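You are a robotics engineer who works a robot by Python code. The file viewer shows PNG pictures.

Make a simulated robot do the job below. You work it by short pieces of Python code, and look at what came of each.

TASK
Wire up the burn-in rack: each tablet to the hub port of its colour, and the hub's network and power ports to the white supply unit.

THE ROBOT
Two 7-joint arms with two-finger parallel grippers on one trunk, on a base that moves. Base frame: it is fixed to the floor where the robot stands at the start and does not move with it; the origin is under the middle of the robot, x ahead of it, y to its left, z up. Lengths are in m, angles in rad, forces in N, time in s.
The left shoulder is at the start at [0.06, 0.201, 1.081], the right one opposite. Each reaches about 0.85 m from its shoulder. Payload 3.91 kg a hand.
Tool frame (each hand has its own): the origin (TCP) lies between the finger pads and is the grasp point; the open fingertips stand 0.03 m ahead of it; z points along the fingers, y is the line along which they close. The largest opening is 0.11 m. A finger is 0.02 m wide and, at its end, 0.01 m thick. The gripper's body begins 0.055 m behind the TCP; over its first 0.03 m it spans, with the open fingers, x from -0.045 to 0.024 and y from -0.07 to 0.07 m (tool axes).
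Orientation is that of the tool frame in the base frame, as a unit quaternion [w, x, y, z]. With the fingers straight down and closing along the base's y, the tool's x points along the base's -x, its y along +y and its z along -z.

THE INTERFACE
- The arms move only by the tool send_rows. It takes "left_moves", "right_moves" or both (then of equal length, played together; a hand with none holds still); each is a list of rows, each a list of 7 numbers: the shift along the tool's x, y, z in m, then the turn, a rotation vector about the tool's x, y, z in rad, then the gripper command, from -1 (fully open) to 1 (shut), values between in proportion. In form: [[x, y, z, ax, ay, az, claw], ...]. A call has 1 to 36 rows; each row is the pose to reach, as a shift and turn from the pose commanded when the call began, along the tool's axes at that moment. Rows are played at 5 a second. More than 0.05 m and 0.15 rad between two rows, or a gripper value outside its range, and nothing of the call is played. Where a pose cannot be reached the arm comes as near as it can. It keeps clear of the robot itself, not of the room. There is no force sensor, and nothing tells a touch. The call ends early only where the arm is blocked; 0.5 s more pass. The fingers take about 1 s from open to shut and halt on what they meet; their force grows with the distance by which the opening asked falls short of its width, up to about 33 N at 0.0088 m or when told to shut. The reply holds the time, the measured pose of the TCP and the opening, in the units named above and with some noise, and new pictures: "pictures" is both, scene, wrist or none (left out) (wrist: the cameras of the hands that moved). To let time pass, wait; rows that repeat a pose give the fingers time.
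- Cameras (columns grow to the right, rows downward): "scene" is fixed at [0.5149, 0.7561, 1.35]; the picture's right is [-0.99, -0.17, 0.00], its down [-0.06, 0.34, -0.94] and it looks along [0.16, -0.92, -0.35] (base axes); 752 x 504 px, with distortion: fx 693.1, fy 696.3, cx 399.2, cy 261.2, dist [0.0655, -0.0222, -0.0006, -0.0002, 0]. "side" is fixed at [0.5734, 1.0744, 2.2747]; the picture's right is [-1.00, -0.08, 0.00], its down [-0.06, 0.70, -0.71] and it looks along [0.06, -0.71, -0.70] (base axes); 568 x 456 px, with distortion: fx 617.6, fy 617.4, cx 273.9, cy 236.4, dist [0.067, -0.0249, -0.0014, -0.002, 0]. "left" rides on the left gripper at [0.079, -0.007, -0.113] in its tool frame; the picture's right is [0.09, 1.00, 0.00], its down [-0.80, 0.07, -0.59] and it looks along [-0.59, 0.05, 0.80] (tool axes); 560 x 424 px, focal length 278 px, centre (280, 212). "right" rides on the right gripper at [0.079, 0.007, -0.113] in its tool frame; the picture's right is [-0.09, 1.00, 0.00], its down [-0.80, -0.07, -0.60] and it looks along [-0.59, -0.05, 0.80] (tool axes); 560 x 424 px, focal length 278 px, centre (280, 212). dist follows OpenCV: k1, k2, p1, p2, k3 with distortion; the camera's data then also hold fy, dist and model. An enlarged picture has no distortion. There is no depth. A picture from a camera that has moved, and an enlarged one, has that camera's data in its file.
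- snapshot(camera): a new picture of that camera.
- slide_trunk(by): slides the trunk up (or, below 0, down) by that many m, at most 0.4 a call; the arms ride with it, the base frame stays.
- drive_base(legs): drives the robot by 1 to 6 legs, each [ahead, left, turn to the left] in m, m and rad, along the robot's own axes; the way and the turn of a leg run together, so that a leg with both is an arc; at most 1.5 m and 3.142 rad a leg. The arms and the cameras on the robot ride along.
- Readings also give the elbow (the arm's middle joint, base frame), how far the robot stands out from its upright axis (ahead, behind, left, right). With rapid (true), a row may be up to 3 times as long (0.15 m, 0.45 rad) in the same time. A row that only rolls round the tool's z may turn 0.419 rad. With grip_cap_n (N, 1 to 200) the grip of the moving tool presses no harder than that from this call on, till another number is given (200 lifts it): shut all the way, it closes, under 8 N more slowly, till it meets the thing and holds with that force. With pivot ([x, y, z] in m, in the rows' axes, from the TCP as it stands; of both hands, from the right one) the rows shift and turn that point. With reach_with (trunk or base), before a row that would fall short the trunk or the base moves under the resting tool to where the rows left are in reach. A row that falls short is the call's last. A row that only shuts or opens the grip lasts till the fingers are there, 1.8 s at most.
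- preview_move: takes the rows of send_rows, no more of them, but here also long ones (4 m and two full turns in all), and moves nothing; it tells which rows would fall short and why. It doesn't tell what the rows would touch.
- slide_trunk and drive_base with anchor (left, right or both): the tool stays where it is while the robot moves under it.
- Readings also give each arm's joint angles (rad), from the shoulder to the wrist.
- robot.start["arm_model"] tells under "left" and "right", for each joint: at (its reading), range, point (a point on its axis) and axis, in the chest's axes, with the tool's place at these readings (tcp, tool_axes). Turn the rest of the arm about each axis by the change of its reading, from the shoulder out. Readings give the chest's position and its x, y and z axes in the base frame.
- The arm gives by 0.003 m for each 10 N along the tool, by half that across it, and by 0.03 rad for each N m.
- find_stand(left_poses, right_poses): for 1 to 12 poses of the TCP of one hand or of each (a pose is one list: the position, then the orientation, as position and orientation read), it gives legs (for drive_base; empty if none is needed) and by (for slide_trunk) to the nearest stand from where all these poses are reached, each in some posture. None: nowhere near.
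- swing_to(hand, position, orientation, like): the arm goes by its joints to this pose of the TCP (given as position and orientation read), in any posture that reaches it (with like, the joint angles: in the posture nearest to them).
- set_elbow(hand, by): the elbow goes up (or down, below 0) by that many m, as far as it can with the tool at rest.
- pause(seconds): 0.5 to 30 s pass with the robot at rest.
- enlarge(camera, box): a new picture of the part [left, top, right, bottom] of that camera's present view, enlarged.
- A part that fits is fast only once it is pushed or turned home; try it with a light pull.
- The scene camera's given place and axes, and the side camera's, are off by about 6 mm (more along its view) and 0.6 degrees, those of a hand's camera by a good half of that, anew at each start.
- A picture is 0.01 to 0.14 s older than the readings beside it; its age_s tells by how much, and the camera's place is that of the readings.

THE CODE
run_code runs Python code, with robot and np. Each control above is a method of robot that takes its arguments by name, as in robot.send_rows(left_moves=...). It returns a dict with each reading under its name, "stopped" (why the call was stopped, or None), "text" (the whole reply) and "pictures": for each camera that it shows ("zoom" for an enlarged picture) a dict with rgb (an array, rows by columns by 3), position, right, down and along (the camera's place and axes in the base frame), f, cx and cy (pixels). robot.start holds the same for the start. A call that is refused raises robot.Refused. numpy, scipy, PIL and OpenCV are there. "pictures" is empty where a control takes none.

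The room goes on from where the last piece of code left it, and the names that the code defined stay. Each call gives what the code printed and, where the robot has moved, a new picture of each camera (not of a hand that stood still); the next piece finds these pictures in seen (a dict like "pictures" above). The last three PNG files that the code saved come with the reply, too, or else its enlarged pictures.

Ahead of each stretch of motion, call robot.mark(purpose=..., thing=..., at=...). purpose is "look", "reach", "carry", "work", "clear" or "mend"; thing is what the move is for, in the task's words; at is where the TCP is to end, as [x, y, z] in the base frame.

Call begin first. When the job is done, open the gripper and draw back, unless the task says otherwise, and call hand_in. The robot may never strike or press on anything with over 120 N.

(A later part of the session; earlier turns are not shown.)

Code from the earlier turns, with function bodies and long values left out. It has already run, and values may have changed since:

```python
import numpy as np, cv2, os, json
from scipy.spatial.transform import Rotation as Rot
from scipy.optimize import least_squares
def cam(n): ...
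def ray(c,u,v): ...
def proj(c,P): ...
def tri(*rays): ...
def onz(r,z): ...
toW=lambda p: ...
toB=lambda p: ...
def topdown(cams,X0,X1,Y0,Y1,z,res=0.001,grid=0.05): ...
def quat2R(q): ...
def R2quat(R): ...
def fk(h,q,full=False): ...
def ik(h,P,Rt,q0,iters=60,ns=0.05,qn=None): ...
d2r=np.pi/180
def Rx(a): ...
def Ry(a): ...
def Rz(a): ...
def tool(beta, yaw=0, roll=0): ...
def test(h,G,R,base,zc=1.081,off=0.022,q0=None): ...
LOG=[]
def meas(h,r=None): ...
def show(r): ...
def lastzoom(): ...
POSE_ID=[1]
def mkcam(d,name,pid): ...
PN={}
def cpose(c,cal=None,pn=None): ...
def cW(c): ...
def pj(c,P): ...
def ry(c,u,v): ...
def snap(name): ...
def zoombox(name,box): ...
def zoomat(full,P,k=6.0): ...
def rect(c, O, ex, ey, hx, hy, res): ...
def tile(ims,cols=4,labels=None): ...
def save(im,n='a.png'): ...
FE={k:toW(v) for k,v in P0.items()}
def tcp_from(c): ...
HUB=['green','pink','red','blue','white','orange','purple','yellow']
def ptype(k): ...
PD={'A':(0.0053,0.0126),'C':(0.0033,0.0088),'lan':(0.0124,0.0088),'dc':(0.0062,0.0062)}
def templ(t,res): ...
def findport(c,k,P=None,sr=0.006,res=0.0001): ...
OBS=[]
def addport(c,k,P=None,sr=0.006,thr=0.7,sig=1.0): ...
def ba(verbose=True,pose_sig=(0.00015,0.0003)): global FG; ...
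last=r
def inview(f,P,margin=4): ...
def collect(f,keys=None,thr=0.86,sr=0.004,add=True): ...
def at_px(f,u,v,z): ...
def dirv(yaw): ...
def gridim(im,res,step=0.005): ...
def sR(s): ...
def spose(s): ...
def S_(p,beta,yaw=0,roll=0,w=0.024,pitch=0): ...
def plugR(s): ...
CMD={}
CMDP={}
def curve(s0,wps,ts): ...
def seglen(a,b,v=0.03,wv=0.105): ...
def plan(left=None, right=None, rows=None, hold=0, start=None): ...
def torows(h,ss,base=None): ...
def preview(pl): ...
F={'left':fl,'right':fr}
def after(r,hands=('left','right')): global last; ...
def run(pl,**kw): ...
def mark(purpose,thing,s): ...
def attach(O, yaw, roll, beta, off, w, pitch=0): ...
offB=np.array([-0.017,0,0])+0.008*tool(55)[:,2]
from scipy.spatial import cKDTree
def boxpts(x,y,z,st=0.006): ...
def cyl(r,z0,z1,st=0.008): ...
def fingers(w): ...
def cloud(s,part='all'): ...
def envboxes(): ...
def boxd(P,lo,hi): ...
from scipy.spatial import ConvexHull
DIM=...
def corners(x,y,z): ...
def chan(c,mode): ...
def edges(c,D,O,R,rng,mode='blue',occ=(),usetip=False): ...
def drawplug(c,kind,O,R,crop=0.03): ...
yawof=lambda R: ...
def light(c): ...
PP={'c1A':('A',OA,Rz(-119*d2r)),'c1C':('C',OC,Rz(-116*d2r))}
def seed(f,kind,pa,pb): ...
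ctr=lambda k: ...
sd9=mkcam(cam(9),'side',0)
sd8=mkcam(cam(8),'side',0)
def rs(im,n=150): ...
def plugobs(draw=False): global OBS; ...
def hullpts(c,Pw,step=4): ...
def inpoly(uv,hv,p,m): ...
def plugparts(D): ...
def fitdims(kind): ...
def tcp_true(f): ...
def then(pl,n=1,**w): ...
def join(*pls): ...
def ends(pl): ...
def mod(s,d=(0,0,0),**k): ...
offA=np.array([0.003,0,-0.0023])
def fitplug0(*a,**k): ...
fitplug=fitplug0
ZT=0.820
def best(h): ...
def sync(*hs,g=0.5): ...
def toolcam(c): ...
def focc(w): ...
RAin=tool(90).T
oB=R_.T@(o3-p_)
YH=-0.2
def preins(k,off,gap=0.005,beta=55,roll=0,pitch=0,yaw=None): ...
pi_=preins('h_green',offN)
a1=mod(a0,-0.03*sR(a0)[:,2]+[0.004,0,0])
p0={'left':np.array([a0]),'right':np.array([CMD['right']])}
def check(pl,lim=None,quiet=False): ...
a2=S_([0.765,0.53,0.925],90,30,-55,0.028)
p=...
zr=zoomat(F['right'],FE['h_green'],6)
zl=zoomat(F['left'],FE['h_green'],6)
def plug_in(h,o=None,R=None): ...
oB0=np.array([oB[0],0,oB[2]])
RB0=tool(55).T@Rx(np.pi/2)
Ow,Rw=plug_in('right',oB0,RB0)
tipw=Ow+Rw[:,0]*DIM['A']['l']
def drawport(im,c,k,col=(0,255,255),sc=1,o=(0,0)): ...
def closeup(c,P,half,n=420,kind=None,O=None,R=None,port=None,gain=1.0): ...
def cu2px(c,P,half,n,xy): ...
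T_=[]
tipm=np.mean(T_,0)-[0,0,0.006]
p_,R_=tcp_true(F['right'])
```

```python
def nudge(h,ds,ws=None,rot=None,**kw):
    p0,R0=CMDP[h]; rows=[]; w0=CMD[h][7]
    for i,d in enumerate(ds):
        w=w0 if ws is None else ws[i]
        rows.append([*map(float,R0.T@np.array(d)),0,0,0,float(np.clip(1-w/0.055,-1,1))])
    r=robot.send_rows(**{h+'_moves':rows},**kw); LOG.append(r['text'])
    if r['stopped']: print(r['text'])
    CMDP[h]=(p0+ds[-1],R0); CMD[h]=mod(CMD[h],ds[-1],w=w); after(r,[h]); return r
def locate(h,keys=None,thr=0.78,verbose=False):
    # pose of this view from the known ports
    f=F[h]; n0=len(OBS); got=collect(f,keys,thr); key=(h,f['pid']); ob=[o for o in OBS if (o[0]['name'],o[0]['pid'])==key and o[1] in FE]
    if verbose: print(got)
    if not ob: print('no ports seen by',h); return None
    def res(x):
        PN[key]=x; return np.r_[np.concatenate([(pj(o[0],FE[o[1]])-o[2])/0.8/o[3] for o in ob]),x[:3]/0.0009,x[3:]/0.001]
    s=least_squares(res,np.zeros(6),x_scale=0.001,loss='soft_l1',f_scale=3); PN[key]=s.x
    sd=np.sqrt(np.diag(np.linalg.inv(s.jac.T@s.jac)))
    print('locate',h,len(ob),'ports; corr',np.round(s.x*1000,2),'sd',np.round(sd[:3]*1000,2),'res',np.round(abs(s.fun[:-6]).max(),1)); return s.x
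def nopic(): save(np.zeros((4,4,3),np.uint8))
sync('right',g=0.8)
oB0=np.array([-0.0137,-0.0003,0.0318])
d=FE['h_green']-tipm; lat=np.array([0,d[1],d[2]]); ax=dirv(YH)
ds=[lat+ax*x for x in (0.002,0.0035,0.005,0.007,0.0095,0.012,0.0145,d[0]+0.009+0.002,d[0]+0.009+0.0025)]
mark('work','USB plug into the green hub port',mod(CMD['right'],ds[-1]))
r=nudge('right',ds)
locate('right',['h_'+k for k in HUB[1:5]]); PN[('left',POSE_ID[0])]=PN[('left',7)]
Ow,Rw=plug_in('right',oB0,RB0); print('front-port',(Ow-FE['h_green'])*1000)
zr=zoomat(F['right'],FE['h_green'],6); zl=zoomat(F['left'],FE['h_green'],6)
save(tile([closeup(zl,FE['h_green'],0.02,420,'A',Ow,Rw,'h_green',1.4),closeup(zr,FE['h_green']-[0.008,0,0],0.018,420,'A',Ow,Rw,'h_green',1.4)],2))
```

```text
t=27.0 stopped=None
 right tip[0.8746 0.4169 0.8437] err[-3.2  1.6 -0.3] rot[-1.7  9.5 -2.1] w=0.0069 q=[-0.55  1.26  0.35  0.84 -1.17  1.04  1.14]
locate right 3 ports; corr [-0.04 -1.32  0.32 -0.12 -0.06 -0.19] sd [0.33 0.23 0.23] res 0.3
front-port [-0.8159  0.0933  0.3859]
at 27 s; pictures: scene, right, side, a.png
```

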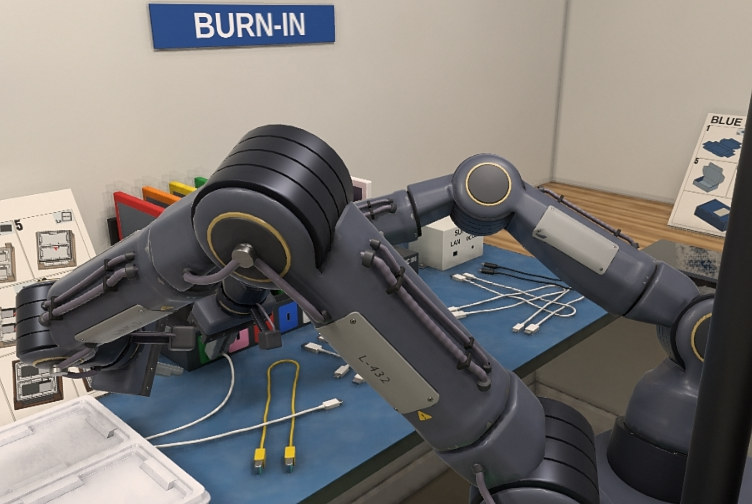

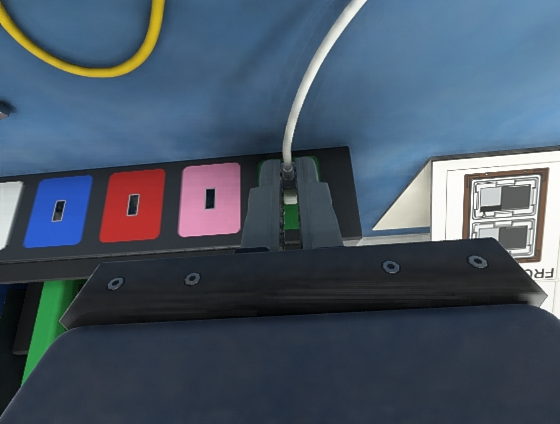

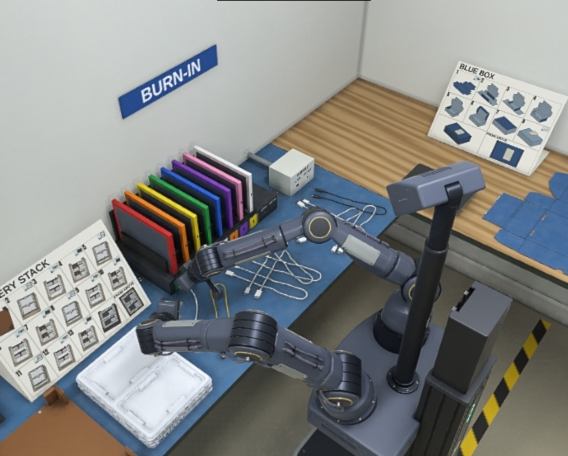

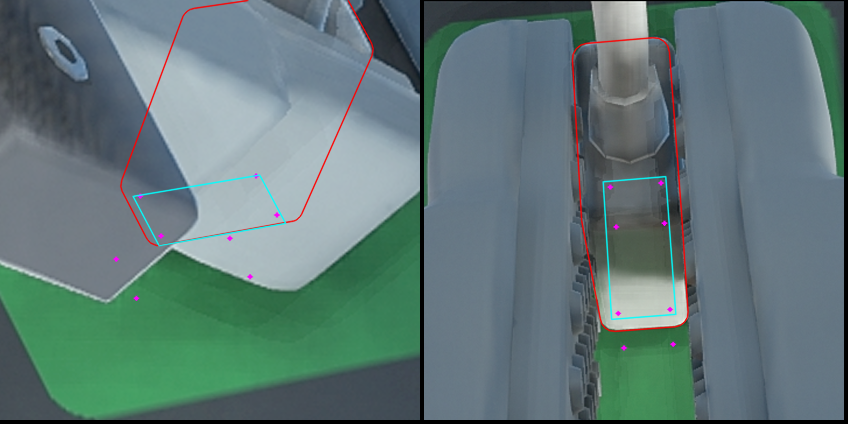

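```python
r=nudge('right',[ax*0.0015,ax*0.003])
locate('right',['h_'+k for k in HUB[1:5]])
Ow,Rw=plug_in('right',oB0,RB0); print('front-port',(Ow-FE['h_green'])*1000)
zr=zoomat(F['right'],FE['h_green'],6)
save(closeup(zr,FE['h_green']-[0.008,0,0],0.018,420,'A',Ow,Rw,'h_green',1.4))
```

```text
t=27.6 stopped=None
 right tip[0.8747 0.4162 0.8445] err[-6.1  0.9  0.6] rot[-2.4 13.8 -2.7] w=0.0069 q=[-0.55  1.27  0.35  0.83 -1.16  1.05  1.13]
locate right 3 ports; corr [ 0.32 -0.54 -0.36 -0.14  0.04  0.06] sd [0.33 0.23 0.23] res 0.4
front-port [-0.3689  0.1896  0.5205]
at 28 s; pictures: scene, side, a.png
```

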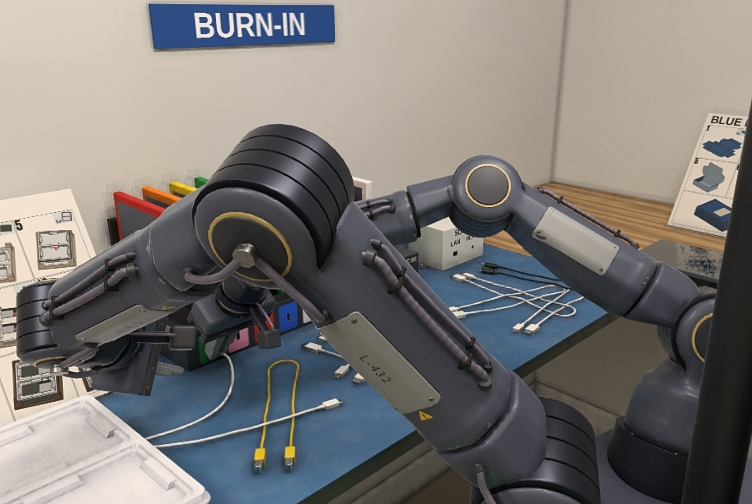

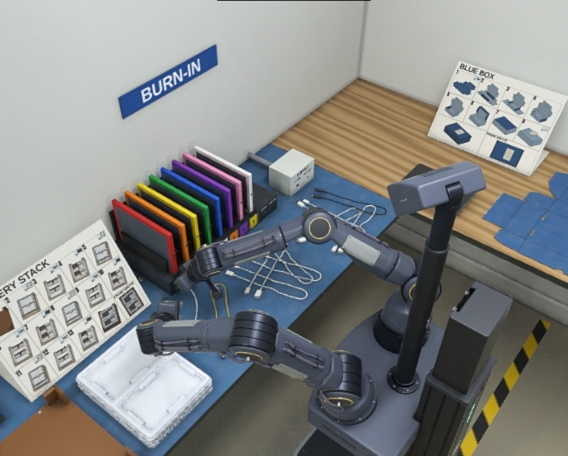

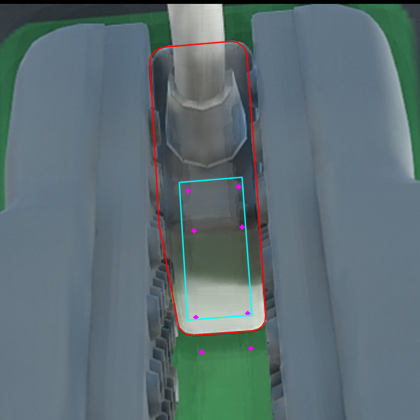

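```python
r=nudge('right',[-ax*0.004,-ax*0.0073,-ax*0.0073])
locate('right',['h_'+k for k in HUB[1:5]])
Ow,Rw=plug_in('right',oB0,RB0); print('front-port',(Ow-FE['h_green'])*1000)
zr=zoomat(F['right'],FE['h_green'],6)
save(closeup(zr,FE['h_green']-[0.008,0,0],0.018,420,'A',Ow,Rw,'h_green',1.4))
```

```text
t=28.3 stopped=None
 right tip[0.8746 0.4163 0.8443] err[1.1 1.  0.4] rot[0.4 2.  0.2] w=0.0069 q=[-0.55  1.25  0.34  0.86 -1.17  1.02  1.16]
locate right 3 ports; corr [ 0.52 -0.74 -0.46  0.15  0.05  0.  ] sd [0.33 0.23 0.23] res 0.3
front-port [-0.3275  0.1115  0.3667]
at 28 s; pictures: scene, side, a.png
```

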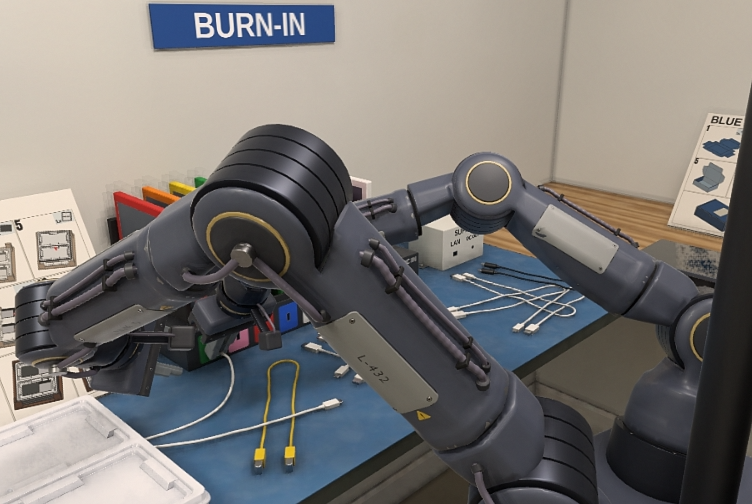

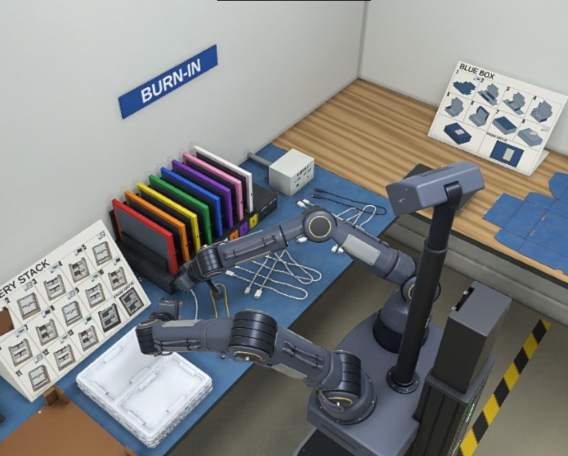

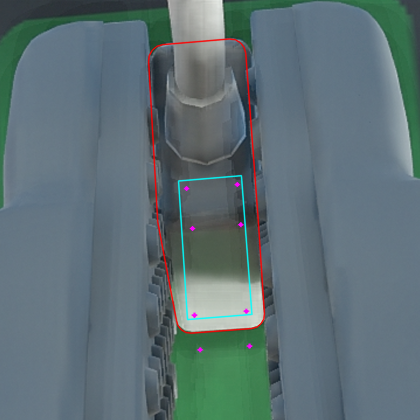

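```python
def findplug(c,kind,near,yaw,rad=0.02,dy=40,res=0.0005):
    D=DIM[kind]; h=rad+0.03; P=np.r_[near[:2],ZT+D['T']*0.6]
    im=rect(c,P,[1,0,0],[0,1,0],h,h,res).astype(np.float32)
    m=((im[...,2]-im[...,0])/(im[...,2]+im[...,0]+20)<0.12)&(im[...,0]>110); m=m.astype(np.float32)
    n=int(0.03/res); X,Y=np.meshgrid(np.arange(-n,n+1)*res,np.arange(-n,n+1)*res); bs=(-9,)
    for y in yaw+np.arange(-dy,dy+.1,4):
        a=X*np.cos(y*d2r)+Y*np.sin(y*d2r); w=-X*np.sin(y*d2r)+Y*np.cos(y*d2r)
        body=(abs(a)<D['L']/2)&(abs(w)<D['W']/2); ring=(abs(a)<D['L']/2+.005)&(abs(w)<D['W']/2+.005)&~((abs(a)<D['L']/2+.001)&(abs(w)<D['W']/2+.001))&~((a>0)&(abs(w)<D['w']/2+.001))&~((a<0)&(abs(w)<.0035))
        rel=(a<-D['L']/2)&(a>-D['L']/2-.012)&(abs(w)<.002)
        T=(body/body.sum()-ring/ring.sum()+0.25*rel/rel.sum()).astype(np.float32)
        s=cv2.matchTemplate(m,T,cv2.TM_CCORR); j,i=np.unravel_index(s.argmax(),s.shape)
        if s.max()>bs[0]: bs=(float(s.max()),y,P[0]-h+(i+n)*res,P[1]-h+(j+n)*res)
    O=np.array([bs[2],bs[3],ZT+D['T']/2])+dirv(bs[1])*D['L']/2
    o,R,q=fitplug([c],kind,O,Rz(bs[1]*d2r),rngs=(.003,.0015,.0007,.0004))
    return o,R,(round(bs[0],2),)+q
for k,near,y in [('c5A',[0.683,0.287],105),('c7A',[0.835,-0.125],0),('c8A',[0.591,-0.028],95)]:
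    o,R,q=findplug(sd9 if k=='c5A' else sd8,'A',near,y); PP[k]=('A',o,R); print(k,o,yawof(R),q)
for k in PP: print(k,np.round(PP[k][1],4),round(yawof(PP[k][2]),1))
def hoverA(k,up=0.045,w=0.025):
    kind,o,R=PP[k]; return attach(np.r_[o[:2],ZT+DIM[kind]['T']/2+up],yawof(R),0,90,offA,w)
CMD['right']=mod(CMD['right'])
b0=mod(CMD['right'],ax*0.0012,w=0.020); b1=mod(b0,-0.035*sR(b0)[:,2])
waitB=attach([0.72,0.075,ZT+0.11],0,10,55,offB,0.022)
hv=hoverA('c5A')
p0={'left':np.array([CMD['left']]*2),'right':np.array([mod(b0,w=0),b0])}
p=plan(left=[(0.25,CMD['left']),(0.7,mod(hv,[0,0.06,0.03],yaw=80,roll=-12)),(1.0,hv)],right=[(0.16,b1),(0.75,waitB)],start=ends(p0),hold=1)
check(p)
mark('reach','USB plug of the cable for the pink hub port',hv)
r=run(join(p0,p))
z=zoomat(F['left'],ctr('c5A'),4); o,R,q=findplug(z,'A',ctr('c5A'),yawof(PP['c5A'][2]),0.008,12); print(o,yawof(R),q)
save(tile([drawplug(z,'A',o,R,0),zoomat(snap('scene'),FE['h_green']-[0.02,0,0],6)['rgb'][40:464,100:660]],2))
```

```text
c5A [0.6816 0.2959 0.8238] 106.53479042578131 (1.22, 25, 0.22)
c7A [ 0.8435 -0.1275  0.8238] -3.6302497197219057 (1.08, 21, 0.18)
c8A [ 0.5913 -0.0183  0.8238] 96.02179537163032 (1.23, 23, 0.24)
c1A [0.6919 0.3464 0.825 ] -119.1
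c1C [0.6592 0.3611 0.8238] -116.9
c2A [0.8198 0.2806 0.8243] 13.3
c2C [0.828  0.2456 0.8238] 13.3
c3A [0.8273 0.2025 0.8243] 15.1
c3C [0.8344 0.1672 0.8238] 14.9
c5C [0.7152 0.3069 0.8238] 106.3
c6A [0.7239 0.0248 0.8243] 65.0
c4A [0.8412 0.0818 0.8243] -23.0
c4C [0.835  0.0478 0.8238] -20.4
c5A [0.6816 0.2959 0.8238] 106.5
c7A [ 0.8435 -0.1275  0.8238] -3.6
c8A [ 0.5913 -0.0183  0.8238] 96.0
rows 26 clear: {'rf-hub': (6.7, 0), 'rf-tabs': (13.0, 0), 'rf-table': (21.7, 0)}
t=35.2 stopped=None
 left tip[0.6818 0.2982 0.8657] err[ 1.1 -0.6 -0.8] rot[-4.3 -3.4  5.2] w=0.0256 q=[-0.6   0.61 -0.21  1.61 -0.22  1.08  2.4 ]
 right tip[0.7087 0.077  0.9242] err[1.1 0.9 0.7] rot[-4.  -5.3 -2.6] w=0.0219 q=[ 0.2   0.13  0.41  2.08 -0.75  0.46  0.74]
[0.6809 0.296  0.8238] 106.83103695009056 (1.23, 98, 0.13)
at 35 s; pictures: scene, right, left, side, a.png
```

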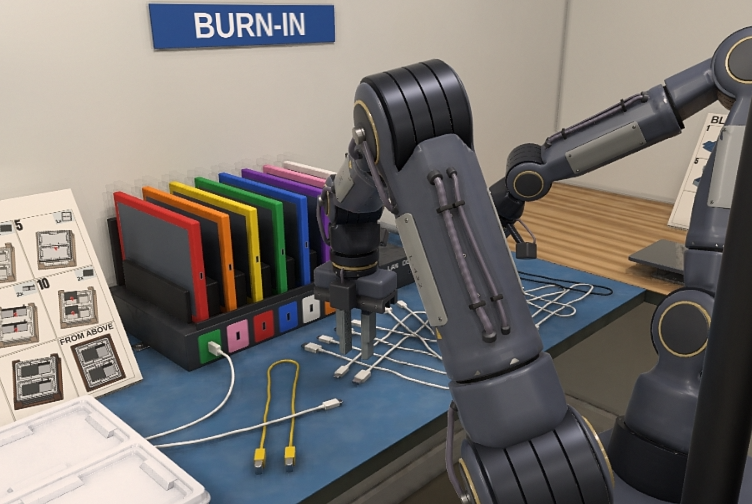

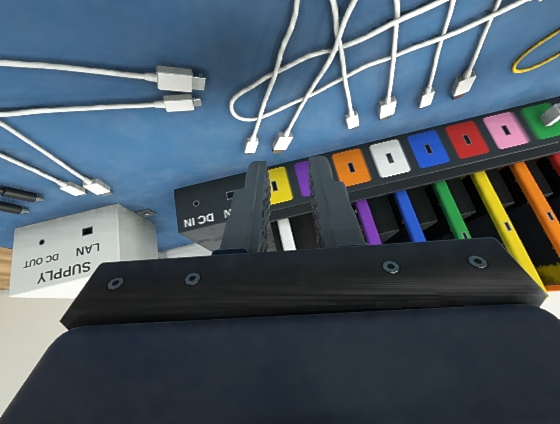

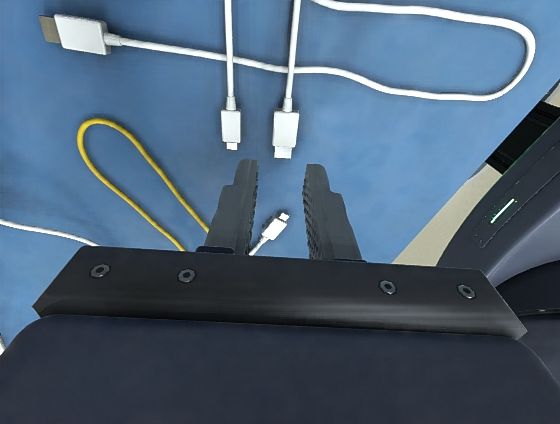

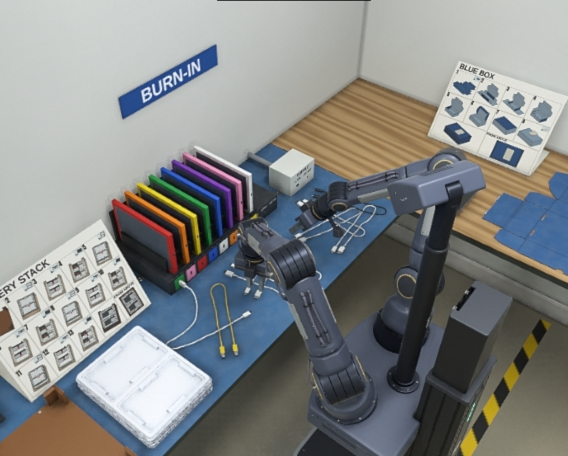

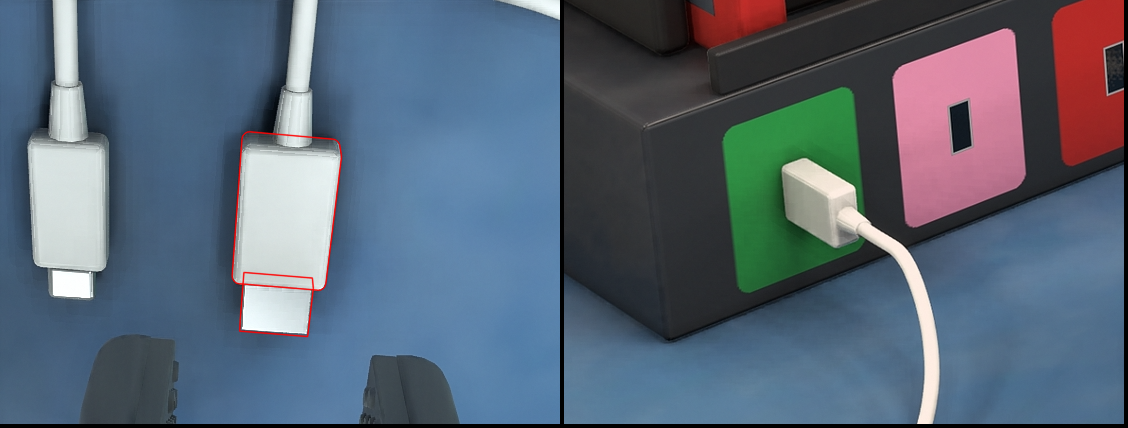

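```python
print(collect(F['right'],None,0.8)); ba(False,(0.0008,0.001))
def truew(h,o,R):
    p,Rt=tcp_true(F[h]); pb,Rb=best(h); return pb+Rb@Rt.T@(o-p),Rb@Rt.T@R
def pickA(A,kind,o,R,thing,wopen=0.025,cap=10):
    o,R=truew(A,o,R); sync(A,g=0.8); T=DIM[kind]['T']; o[2]=ZT+T/2
    g=attach(o,CMD[A][4]+((yawof(R)-CMD[A][4]+180)%360-180),0,90,[0.003,0,-T/2+0.0015],wopen)
    p=then(plan(**{A:[mod(g,[0,0,0.012]),g]},hold=1),**{A:0.0})
    mark('reach',thing,g); r=run(p,grip_cap_n=cap)
    w=r[A+'_grip_width']; assert abs(w-DIM[kind]['W'])<0.0015,w
    z=zoomat(F[A],o-R[:,0]*0.008,4.5)
    oA,RA,q=fitplug([toolcam(z)],kind,[0.003,0,0.0315-T/2],RAin,free=(0,1,5),occ=focc(w),rngs=(.003,.0015,.0005)); print('in hand',oA,q)
    assert -0.001<oA[0]<0.0055
    return oA
SG={'left':1,'right':-1}; OTH={'left':'right','right':'left'}
def present(A,kind,oA,HO,thing,via=None,offB=offB,rollB=30,wB=0.022,yaw=0,tB=0.45):
    B=OTH[A]; s=SG[A]; sync(A,g=0.3)
    hoA=attach(HO,yaw,-(90-rollB)*s,90,[oA[0],0,oA[2]-0.03],0.0); hoB=attach(HO,yaw,rollB*s,55,offB,wB); preB=mod(hoB,-0.03*sR(hoB)[:,2])
    dy=yaw-CMD[A][4]; n=max(abs(dy),60)/7
    wa=[(2.2/(n+2.2),mod(CMD[A],[0,0,0.022],yaw=CMD[A][4]+dy*0.04))]+(via or [])+[(1.0,hoA)]
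    p=plan(**{A:wa,B:[(tB,CMD[B]),(1.0,preB)] if tB else [(1.0,preB)]},hold=1); check(p)
    mark('carry',thing,hoA); run(p)
    return measure_ho(A,kind,oA)
def measure_ho(A,kind,oA):
    B=OTH[A]
    for h in (A,B): locate(h,PORTS_FREE())
    Ow,Rw=plug_in(A,oA,RAin); za=zoomat(F[A],Ow-Rw[:,0]*0.008,4.5); zb=zoomat(F[B],Ow-Rw[:,0]*0.008,5)
    o1,R1,q=fitplug([toolcam(za)],kind,oA,RAin,free=(0,1,5),occ=focc(last[A+'_grip_width']),rngs=(.003,.0015,.0005),mode='blue'); Ow,Rw=plug_in(A,o1,R1)
    p_,R_=tcp_true(F[B])
    o3,R3,q3=fitplug([za,zb],kind,Ow,Rw,free=range(6),mode='red',rngs=(.0012,.0005),prior=np.array([.002,.002,.002,.05,.1,.05]))
    print('held',o1,q,'world',o3,np.round(Rot.from_matrix(R3).as_euler('ZYX',degrees=True),1),q3,'shift',np.round((o3-Ow)*1000,1))
    return o3,R3,tile([closeup(za,o3-R3[:,0]*.008,.024,330,kind,o3,R3),closeup(zb,o3-R3[:,0]*.008,.024,330,kind,o3,R3)],2)
DONE={'h_green'}
def PORTS_FREE(): return [k for k in FE if k[1]=='_' and k not in DONE]
thing='USB plug of the cable for the pink hub port'
oA=pickA('left','A',o,R,thing)
o3,R3,im=present('left','A',oA,np.array([0.765,0.335,ZT+0.06]),thing); save(im)
```

```text
[('h_pink', 0.99, (1.51, -0.76)), ('h_red', 0.98, (1.23, -0.66)), ('h_blue', 0.98, (1.03, -0.58)), ('h_white', 0.95, (0.85, -0.54)), ('h_orange', 0.98, (0.7, -0.43)), ('h_yellow', 0.98, (0.41, -0.3)), ('h_dc', 0.92, (0.32, -0.15)), ('s_lan', 0.96, (0.45, 0.65)), ('s_dc', 0.97, (0.25, 0.71)), ('t_orange', 0.96, (1.8, -0.31)), ('t_yellow', 0.96, (1.6, -0.23))]
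t=37.7 stopped=None
 left tip[0.6793 0.2992 0.8225] err[-1.3  0.3  1. ] rot[-0.   2.4 -0.2] w=0.0153 q=[-0.58  0.68 -0.22  1.67 -0.23  0.96  2.41]
in hand [ 0.0029 -0.0001  0.0277] (90, 0.39)
rows 25 clear: {'lf-table': (6.6, 0), 'lf-rf': (14.2, 22)}
t=43.7 stopped=None
 left tip[0.7674 0.3331 0.8778] err[-0.5  0.1 -1. ] rot[-1.2 -0.4 -0.6] w=0.0153 q=[ 0.64  0.93  0.89  1.42  0.03  1.02 -0.03]
 right tip[0.7363 0.327  0.8964] err[0.9 1.  0.8] rot[-6.4  0.6 -2.6] w=0.0219 q=[-0.38  0.58  0.27  1.88 -1.38  0.35  1.88]
locate left 7 ports; corr [-0.01 -0.27  0.97 -0.57 -0.72  0.04] sd [0.4  0.38 0.33] res 0.5
no ports seen by right
held [ 0.0031 -0.      0.0277] (55, 0.11) world [0.7643 0.3349 0.8799] [  0.3   1.2 -57.9] (129, 0.26) shift [-0.1  0.1 -0.2]
at 44 s; pictures: scene, right, left, side, a.png
```

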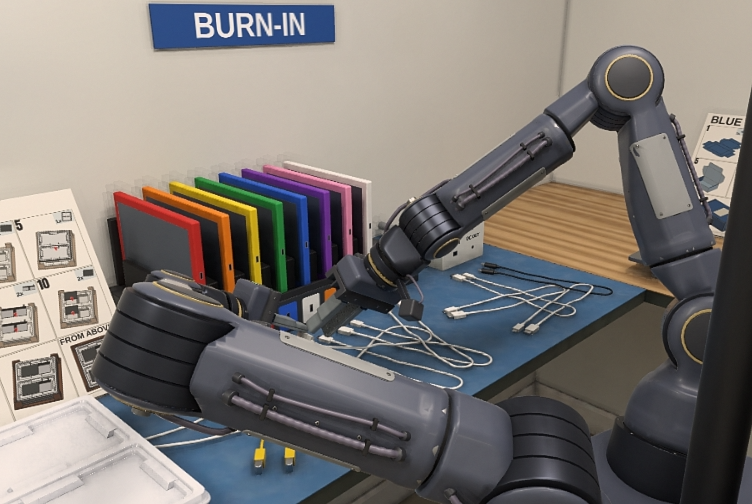

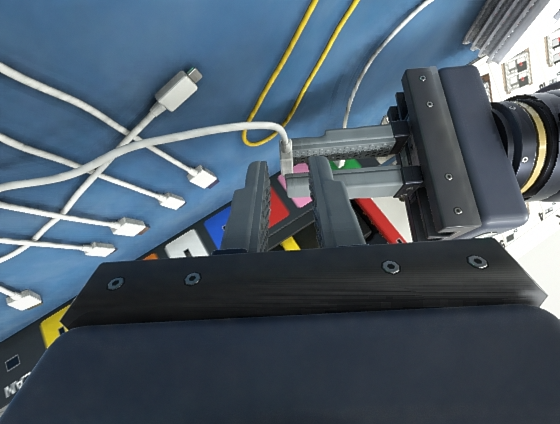

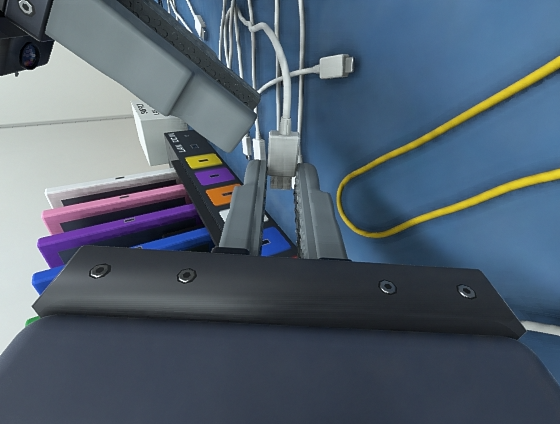

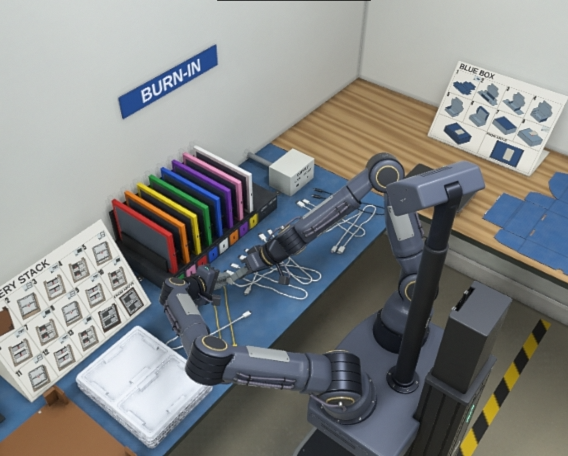

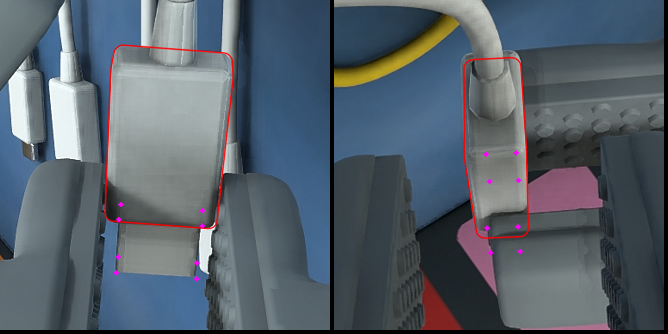

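```python
print('elbows',toW(last['left_elbow']),toW(last['right_elbow']))
def take(B,o3,R3,thing,offB=offB,cap=25,wB=0.022,wexp=0.0069):
    A=OTH[B]; s=SG[A]; e=Rot.from_matrix(R3).as_euler('ZYX',degrees=True)
    p_,R_=tcp_true(F[B]); CMDP_keep=CMDP[B]; sync(B,g=0.8)
    o=best(B)[0]-p_+o3
    g=attach(o,CMD[B][4]+0.5*(e[0]-CMD[B][4]),0.5*(CMD[B][6]+e[2]+90*s),55,offB,wB)
    p=then(plan(**{B:[g]},rows=5,hold=1),**{B:0.0}); mark('reach',thing,g); keep=PN.get((A,POSE_ID[0])); r=run(p,grip_cap_n=cap)
    if keep is not None: PN[(A,POSE_ID[0])]=keep
    assert abs(r[B+'_grip_width']-wexp)<0.0012,r[B+'_grip_width']
def toport(B,k,aview,thing,off=offB,wA=0.027,via=None):
    A=OTH[B]; s=SG[A]; pi_=preins(k,off)
    a0=mod(CMD[A],w=wA); a1=mod(a0,-0.03*sR(a0)[:,2]+[0.004,0,0])
    p0={A:np.array([a0]),B:np.array([CMD[B]])}
    p=plan(**{A:[(0.25,a1),(0.8,aview)],B:[(0.33,CMD[B])]+(via or [])+[(0.8,mod(pi_,[-0.025,-0.004*s,0.008],roll=5*s)),(1.0,pi_)]},start=ends(p0),hold=1)
    check(p); mark('carry',thing,pi_); run(join(p0,p))
def lookport(B,k,oB,two=True):
    global zA,zB,tipw,Ow,Rw
    A=OTH[B]; kind=ptype(k); l=DIM[kind]['l']
    locate(B,[j for j in PORTS_FREE() if j!=k])
    Ow,Rw=plug_in(B,oB,RB0); tipw=Ow+Rw[:,0]*l
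    zB=zoomat(F[B],FE[k],6); ims=[closeup(zB,tipw,0.012,400,kind,Ow,Rw,k,1.4)]
    if two:
        locate(A,PORTS_FREE(),0.72); zA=zoomat(F[A],FE[k],6); ims.insert(0,closeup(zA,tipw,0.014,400,kind,Ow,Rw,k,1.4))
    print('tip-port',np.round((tipw-FE[k])*1000,2),np.round(Rot.from_matrix(Rw@Rx(-np.pi/2)).as_euler('ZYX',degrees=True),2))
    return tile(ims,2)
take('right',o3,R3,thing)
toport('right','h_pink',S_([0.765,0.485,0.93],90,30,-45,0.026),'USB plug to the pink hub port')
oBn=np.array([-0.0138,-0.0002,0.0318])
save(lookport('right','h_pink',oBn)); print('elbows',toW(last['left_elbow']),toW(last['right_elbow']))
```

```text
elbows [0.4991 0.6743 1.0848] [0.4572 0.0132 1.2379]
t=46.1 stopped=None
 right tip[0.7526 0.3386 0.875 ] err[0.4 1.2 0.9] rot[-0.6 -0.4  2.6] w=0.0071 q=[-0.4   0.66  0.2   1.84 -1.52  0.28  2.01]
rows 12 clear: {'rf-hub': (18.3, 10), 'rf-tabs': (24.4, 10), 'rf-table': (17.6, 10), 'lf-rf': (7.2, 0)}
t=49.9 stopped=None
 left tip[0.7648 0.4858 0.9294] err[-0.2  0.8 -0.6] rot[ 2.5 -1.1 -3.6] w=0.0273 q=[0.86 0.48 0.81 1.57 0.07 0.9  0.25]
 right tip[0.8597 0.366  0.8436] err[-1.4  0.4  0.3] rot[ 3.3  0.2 -0.1] w=0.0071 q=[-0.5   1.1   0.27  1.13 -1.17  0.91  1.24]
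locate right 4 ports; corr [ 0.96 -0.13 -0.92  0.56  0.11  0.13] sd [0.3  0.19 0.23] res 0.4
locate left 3 ports; corr [-0.2   0.04  0.47 -0.07 -0.12 -0.1 ] sd [0.48 0.33 0.31] res 0.2
tip-port [-5.55  0.14 -0.77] [-0.2   0.02  0.22]
elbows [0.3845 0.6661 1.1931] [0.5472 0.1298 1.1446]
at 50 s; pictures: scene, right, left, side, a.png
```

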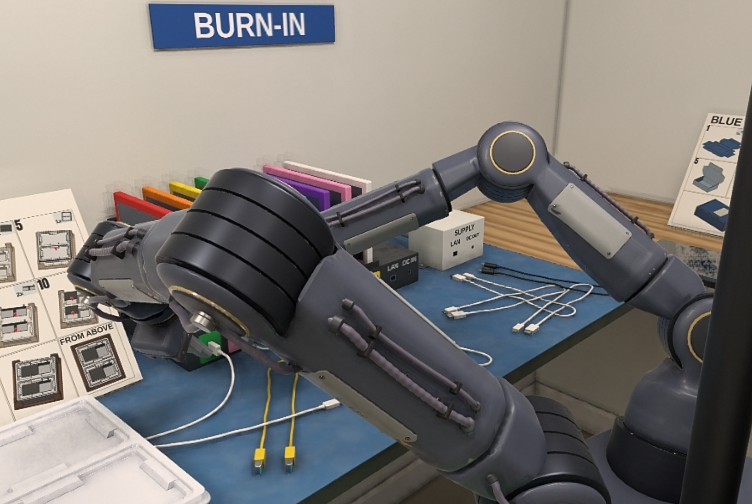

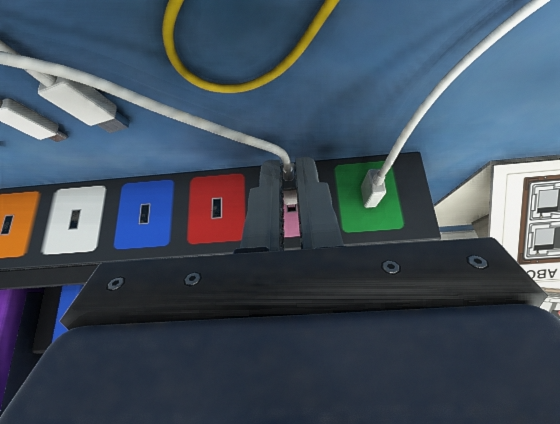

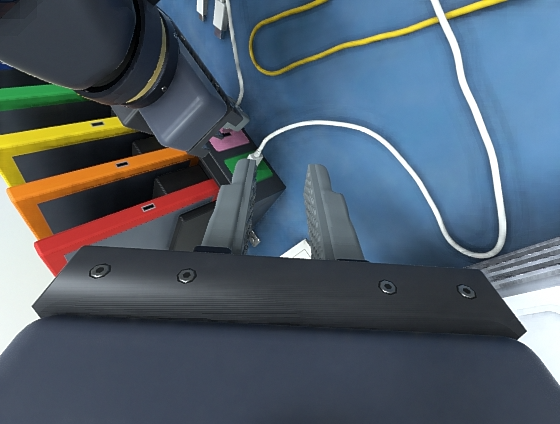

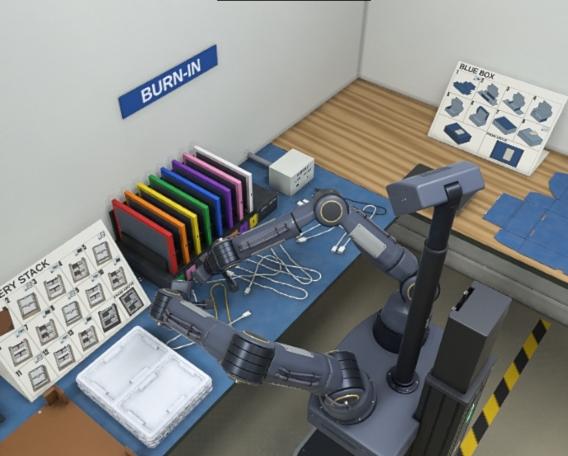

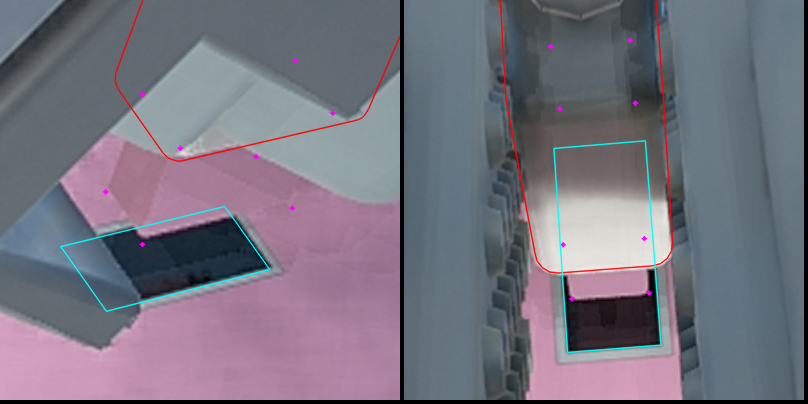

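```python
def insert(B,k,oB,tip,thing,push=0.0045,RB=None):
    global zB
    RB=RB0 if RB is None else RB; l=DIM[ptype(k)]['l']; ax=dirv(YH)
    sync(B,g=0.8); pb,_=tcp_true(F[B]); lag0=(CMDP[B][0]-pb)@ax
    d=FE[k]-tip; g=d@ax; lat=d-g*ax; assert np.linalg.norm(lat)<0.0045 and 0.002<g<0.010,d
    xs=[max(0,g-0.004),max(0.0005,g-0.0025),g-0.0008]+list(np.arange(g+0.0012,g+l+push-0.001,0.0025))+[g+l+push]
    if np.linalg.norm(lat)>0.002: xs=[0]+xs
    mark('work',thing,mod(CMD[B],lat+ax*(g+l)))
    nudge(B,[lat+ax*x for x in xs]+[lat+ax*xs[-1]])
    return seated(B,k,oB,RB,lag0)
def seated(B,k,oB,RB,lag0=0):
    global zB
    locate(B,[j for j in PORTS_FREE() if j!=k]); O,R=plug_in(B,oB,RB); ax=dirv(YH)
    lag=(CMDP[B][0]+0.03*CMDP[B][1][:,2]-tcp_true(F[B])[0]-0.03*tcp_true(F[B])[1][:,2])@ax-lag0
    print('front-port',np.round((O-FE[k])*1000,2),'lag %.1f'%(lag*1000)); zB=zoomat(F[B],FE[k],6)
    return (O-FE[k])@ax,lag,closeup(zB,FE[k]-[0.008,0,0],0.018,300,ptype(k),O,R,k,1.4)
def pull(B,k,oB,lag,amt=0.0015,RB=None):
    RB=RB0 if RB is None else RB; ax=dirv(YH)
    nudge(B,[-ax*lag*0.7,-ax*(lag+amt),-ax*(lag+amt)]); return seated(B,k,oB,RB)
def plugin(B,k,oB,tip,thing,push=0.0045,RB=None,amt=0.0015):
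    x,lag,i1=insert(B,k,oB,tip,thing,push,RB); ims=[i1]; ok=False
    if x>-0.0016:
        x2,lag2,i2=pull(B,k,oB,lag,amt,RB); ims.append(i2); ok=x2>x-0.0008
        if ok: DONE.add(k)
    print('FAST' if ok else 'NOT FAST'); save(tile(ims,2)); return ok
ok=plugin('right','h_pink',oBn,tipw+[-0.0003,0,0.0001],'USB plug into the pink hub port')
```

```text
t=52.5 stopped=None
 right tip[0.8756 0.3659 0.8432] err[-4.5  0.2 -0.2] rot[-1.8 11.5 -1.4] w=0.0071 q=[-0.49  1.14  0.28  1.04 -1.14  0.94  1.17]
locate right 3 ports; corr [-0.21  0.02  0.07  0.28  0.   -0.19] sd [0.33 0.23 0.23] res 0.4
front-port [ 0.26  0.11 -0.27] lag 4.6
t=53.7 stopped=None
 right tip[0.8762 0.3669 0.8436] err[2.2 1.2 0.1] rot[-0.6  1.5 -1.4] w=0.0071 q=[-0.49  1.13  0.27  1.06 -1.15  0.93  1.18]
locate right 3 ports; corr [-0.65 -1.   -0.39  0.12  0.12 -0.33] sd [0.33 0.23 0.23] res 0.2
front-port [ 0.3   0.11 -0.27] lag -1.5
FAST
at 54 s; pictures: scene, right, side, a.png
```

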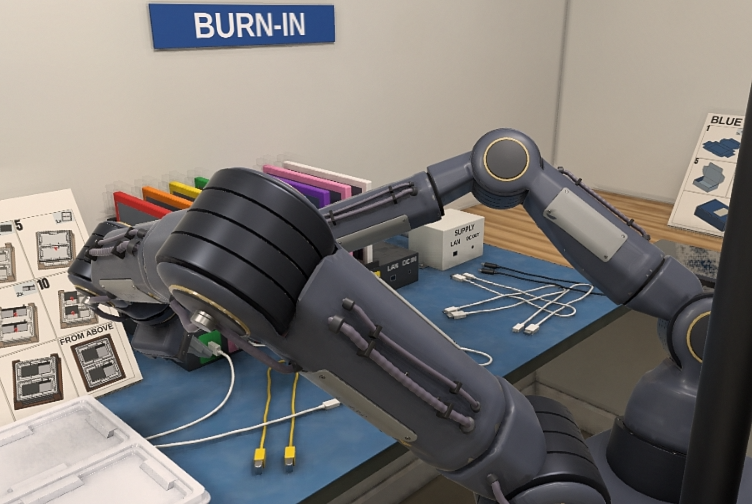

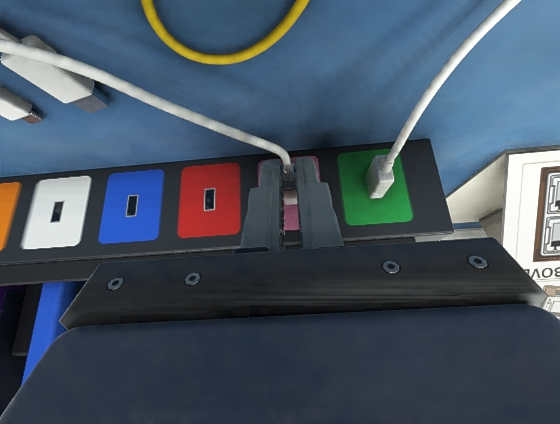

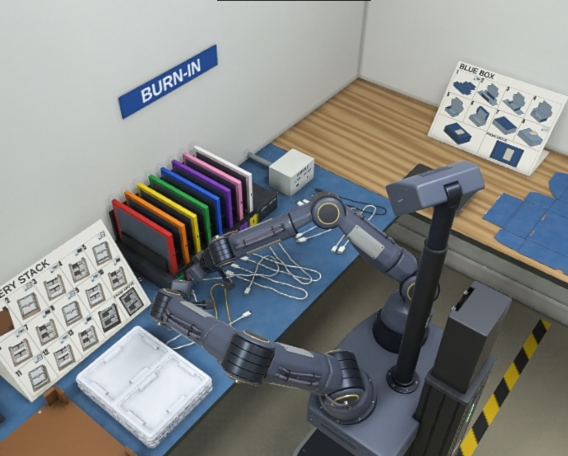

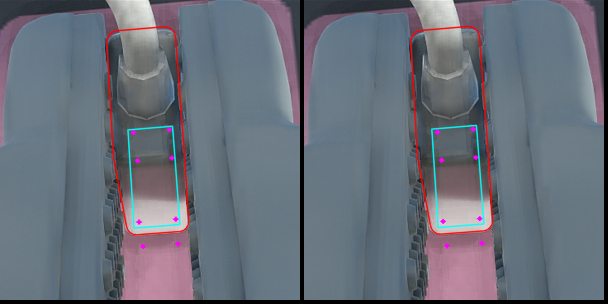

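```python
def release_rows(B,wrel=0.019):
    b0=mod(CMD[B],dirv(YH)*0.0012,w=wrel); return [mod(b0,w=0),b0],mod(b0,-0.035*sR(b0)[:,2])
def scenezoom(P,k=4,name='scene'): return zoomat(snap(name),P,k)
rr,b1=release_rows('right')
waitB=attach([0.705,0.14,ZT+0.115],0,15,55,offB,0.022); hv=hoverA('c2A',0.05)
p0={'left':np.array([CMD['left']]*2),'right':np.array(rr)}
p=plan(left=[(0.3,CMD['left']),(0.75,mod(hv,[-0.01,0.05,0.025],roll=-10)),(1.0,hv)],right=[(0.2,b1),(0.8,waitB)],start=ends(p0),hold=1)
check(p)
mark('reach','USB plug of the cable for the red hub port',hv)
r=run(join(p0,p))
def tdview(cams,c,hx=0.08,hy=0.11,res=0.0003,z=None):
    im=topdownW(cams,c[0]-hx,c[0]+hx,c[1]-hy,c[1]+hy,ZT+0.004 if z is None else z,res,0.02 if hy<0.15 else 0.05); return im
def topdownW(cams,X0,X1,Y0,Y1,z,res,grid):
    cs=[]
    for c in cams:
        d=cW(c); d=dict(d,position=toB(d['position']),right=toB(d['right']),down=toB(d['down']),along=toB(d['along'])); cs.append(d)
    return topdown(cs,X0,X1,Y0,Y1,z,res,grid)
z=zoomat(F['left'],ctr('c2A')-[0.01,0.02,0],2.2); save(tdview([F['left'],z],[0.80,0.26]))
```

```text
rows 17 clear: {'lb-tabs': (20.3, 15), 'rf-hub': (7.1, 0), 'rf-tabs': (13.2, 0), 'rf-table': (22.8, 0)}
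t=58.8 stopped=None
 left tip[0.8222 0.282  0.8715] err[-0.6  0.8  0. ] rot[ 0.5 -3.6 -1.7] w=0.0248 q=[-0.22  1.    0.39  0.91 -0.64  1.46  0.82]
 right tip[0.6934 0.1411 0.9288] err[ 0.9 -0.6  0.1] rot[-1.3 -2.  -0.9] w=0.0218 q=[-0.    0.15  0.37  2.11 -0.82  0.46  1.  ]
at 59 s; pictures: scene, right, left, side, a.png
```

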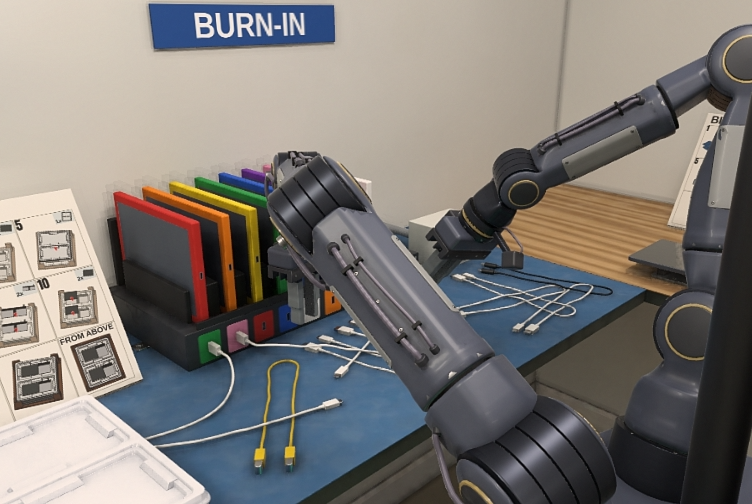

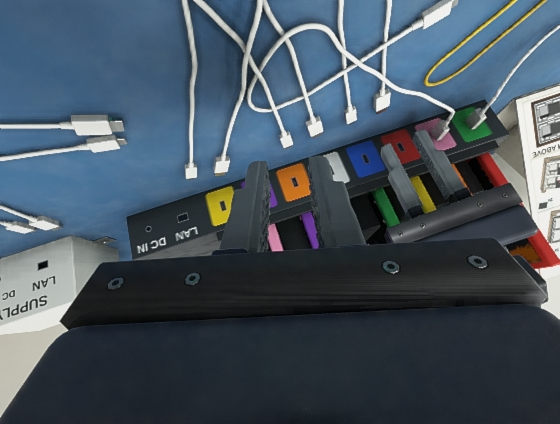

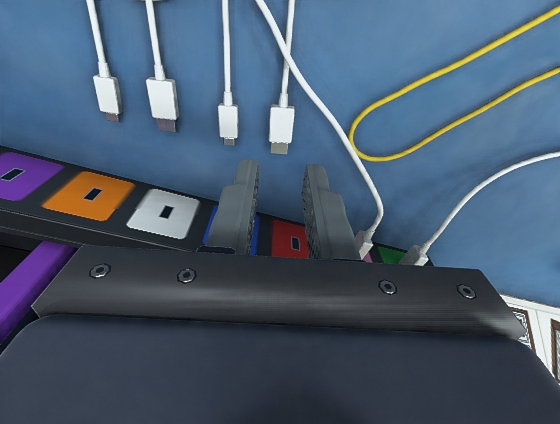

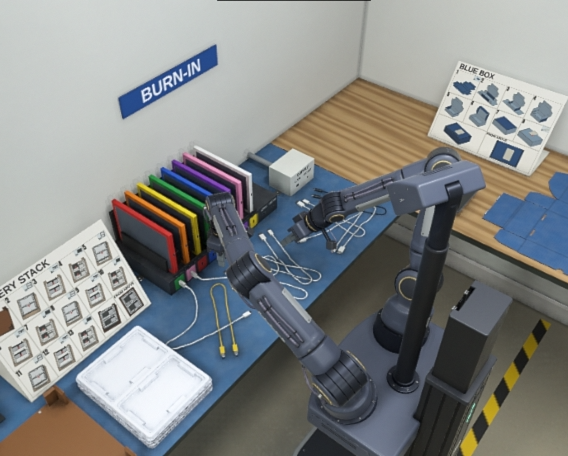

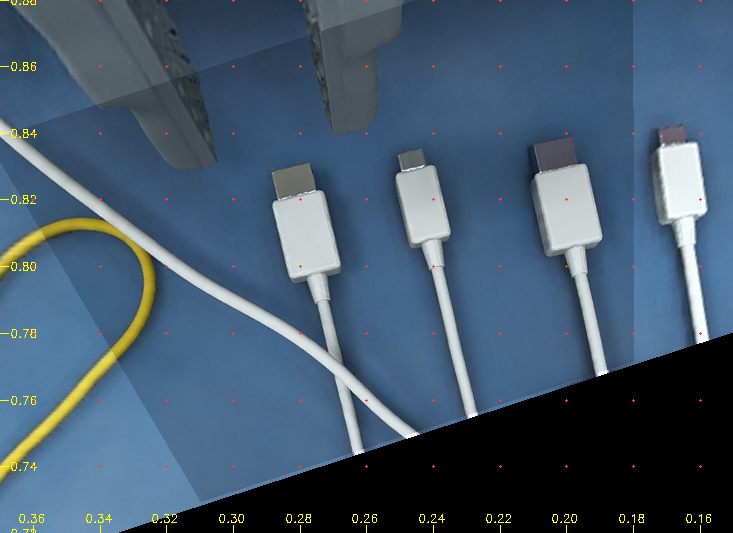

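```python
thing='USB plug of the cable for the red hub port'
locate('left',PORTS_FREE()); locate('right',PORTS_FREE())
z=zoomat(F['left'],ctr('c2A'),4); o,R,q=findplug(z,'A',ctr('c2A'),13,0.008,12); print(o,yawof(R),q); assert q[0]>1.0
oA=pickA('left','A',o,R,thing)
o3,R3,im=present('left','A',oA,np.array([0.802,0.295,ZT+0.065]),thing,tB=0.2); save(im)
```

```text
locate left 4 ports; corr [-0.68 -0.16  0.84  0.66 -0.01 -1.18] sd [0.21 0.24 0.21] res 0.8
locate right 7 ports; corr [ 0.23  0.46 -0.04  1.18 -0.02 -0.19] sd [0.21 0.3  0.32] res 1.2
[0.82   0.2806 0.8238] 13.224548048871162 (1.23, 96, 0.27)
t=61.1 stopped=None
 left tip[0.8232 0.2799 0.8195] err[ 0.3 -1.4 -2. ] rot[ 1.   1.9 -1.7] w=0.0153 q=[-0.19  1.06  0.36  0.97 -0.65  1.35  0.84]
in hand [0.0023 0.     0.0277] (88, 0.66)
rows 16 clear: {'lb-tabs': (19.8, 0), 'lf-table': (5.6, 0), 'lf-rf': (13.8, 14)}
t=65.1 stopped=None
 left tip[0.805  0.2926 0.8826] err[ 0.7 -0.4 -1.2] rot[-0.5 -3.1 -0.5] w=0.0153 q=[ 0.54  1.07  0.99  1.26 -0.15  1.04  0.13]
 right tip[0.7714 0.2875 0.9013] err[-1.   1.5  0.7] rot[-1.  -1.6 -0.9] w=0.0218 q=[-0.28  0.56  0.23  1.83 -1.11  0.27  1.51]
locate left 8 ports; corr [-0.05  1.26  1.32 -0.41  0.03 -0.8 ] sd [0.26 0.2  0.23] res 0.6
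locate right 3 ports; corr [ 1.03 -0.8  -0.58 -0.76  0.07 -0.18] sd [0.2  0.29 0.28] res 0.4
held [ 0.0024 -0.0001  0.0277] (73, 0.54) world [0.8022 0.2963 0.8856] [  0.6  -0.4 -60.1] (84, 0.29) shift [-0.2  0.6  0.4]
at 65 s; pictures: scene, right, left, side, a.png
```

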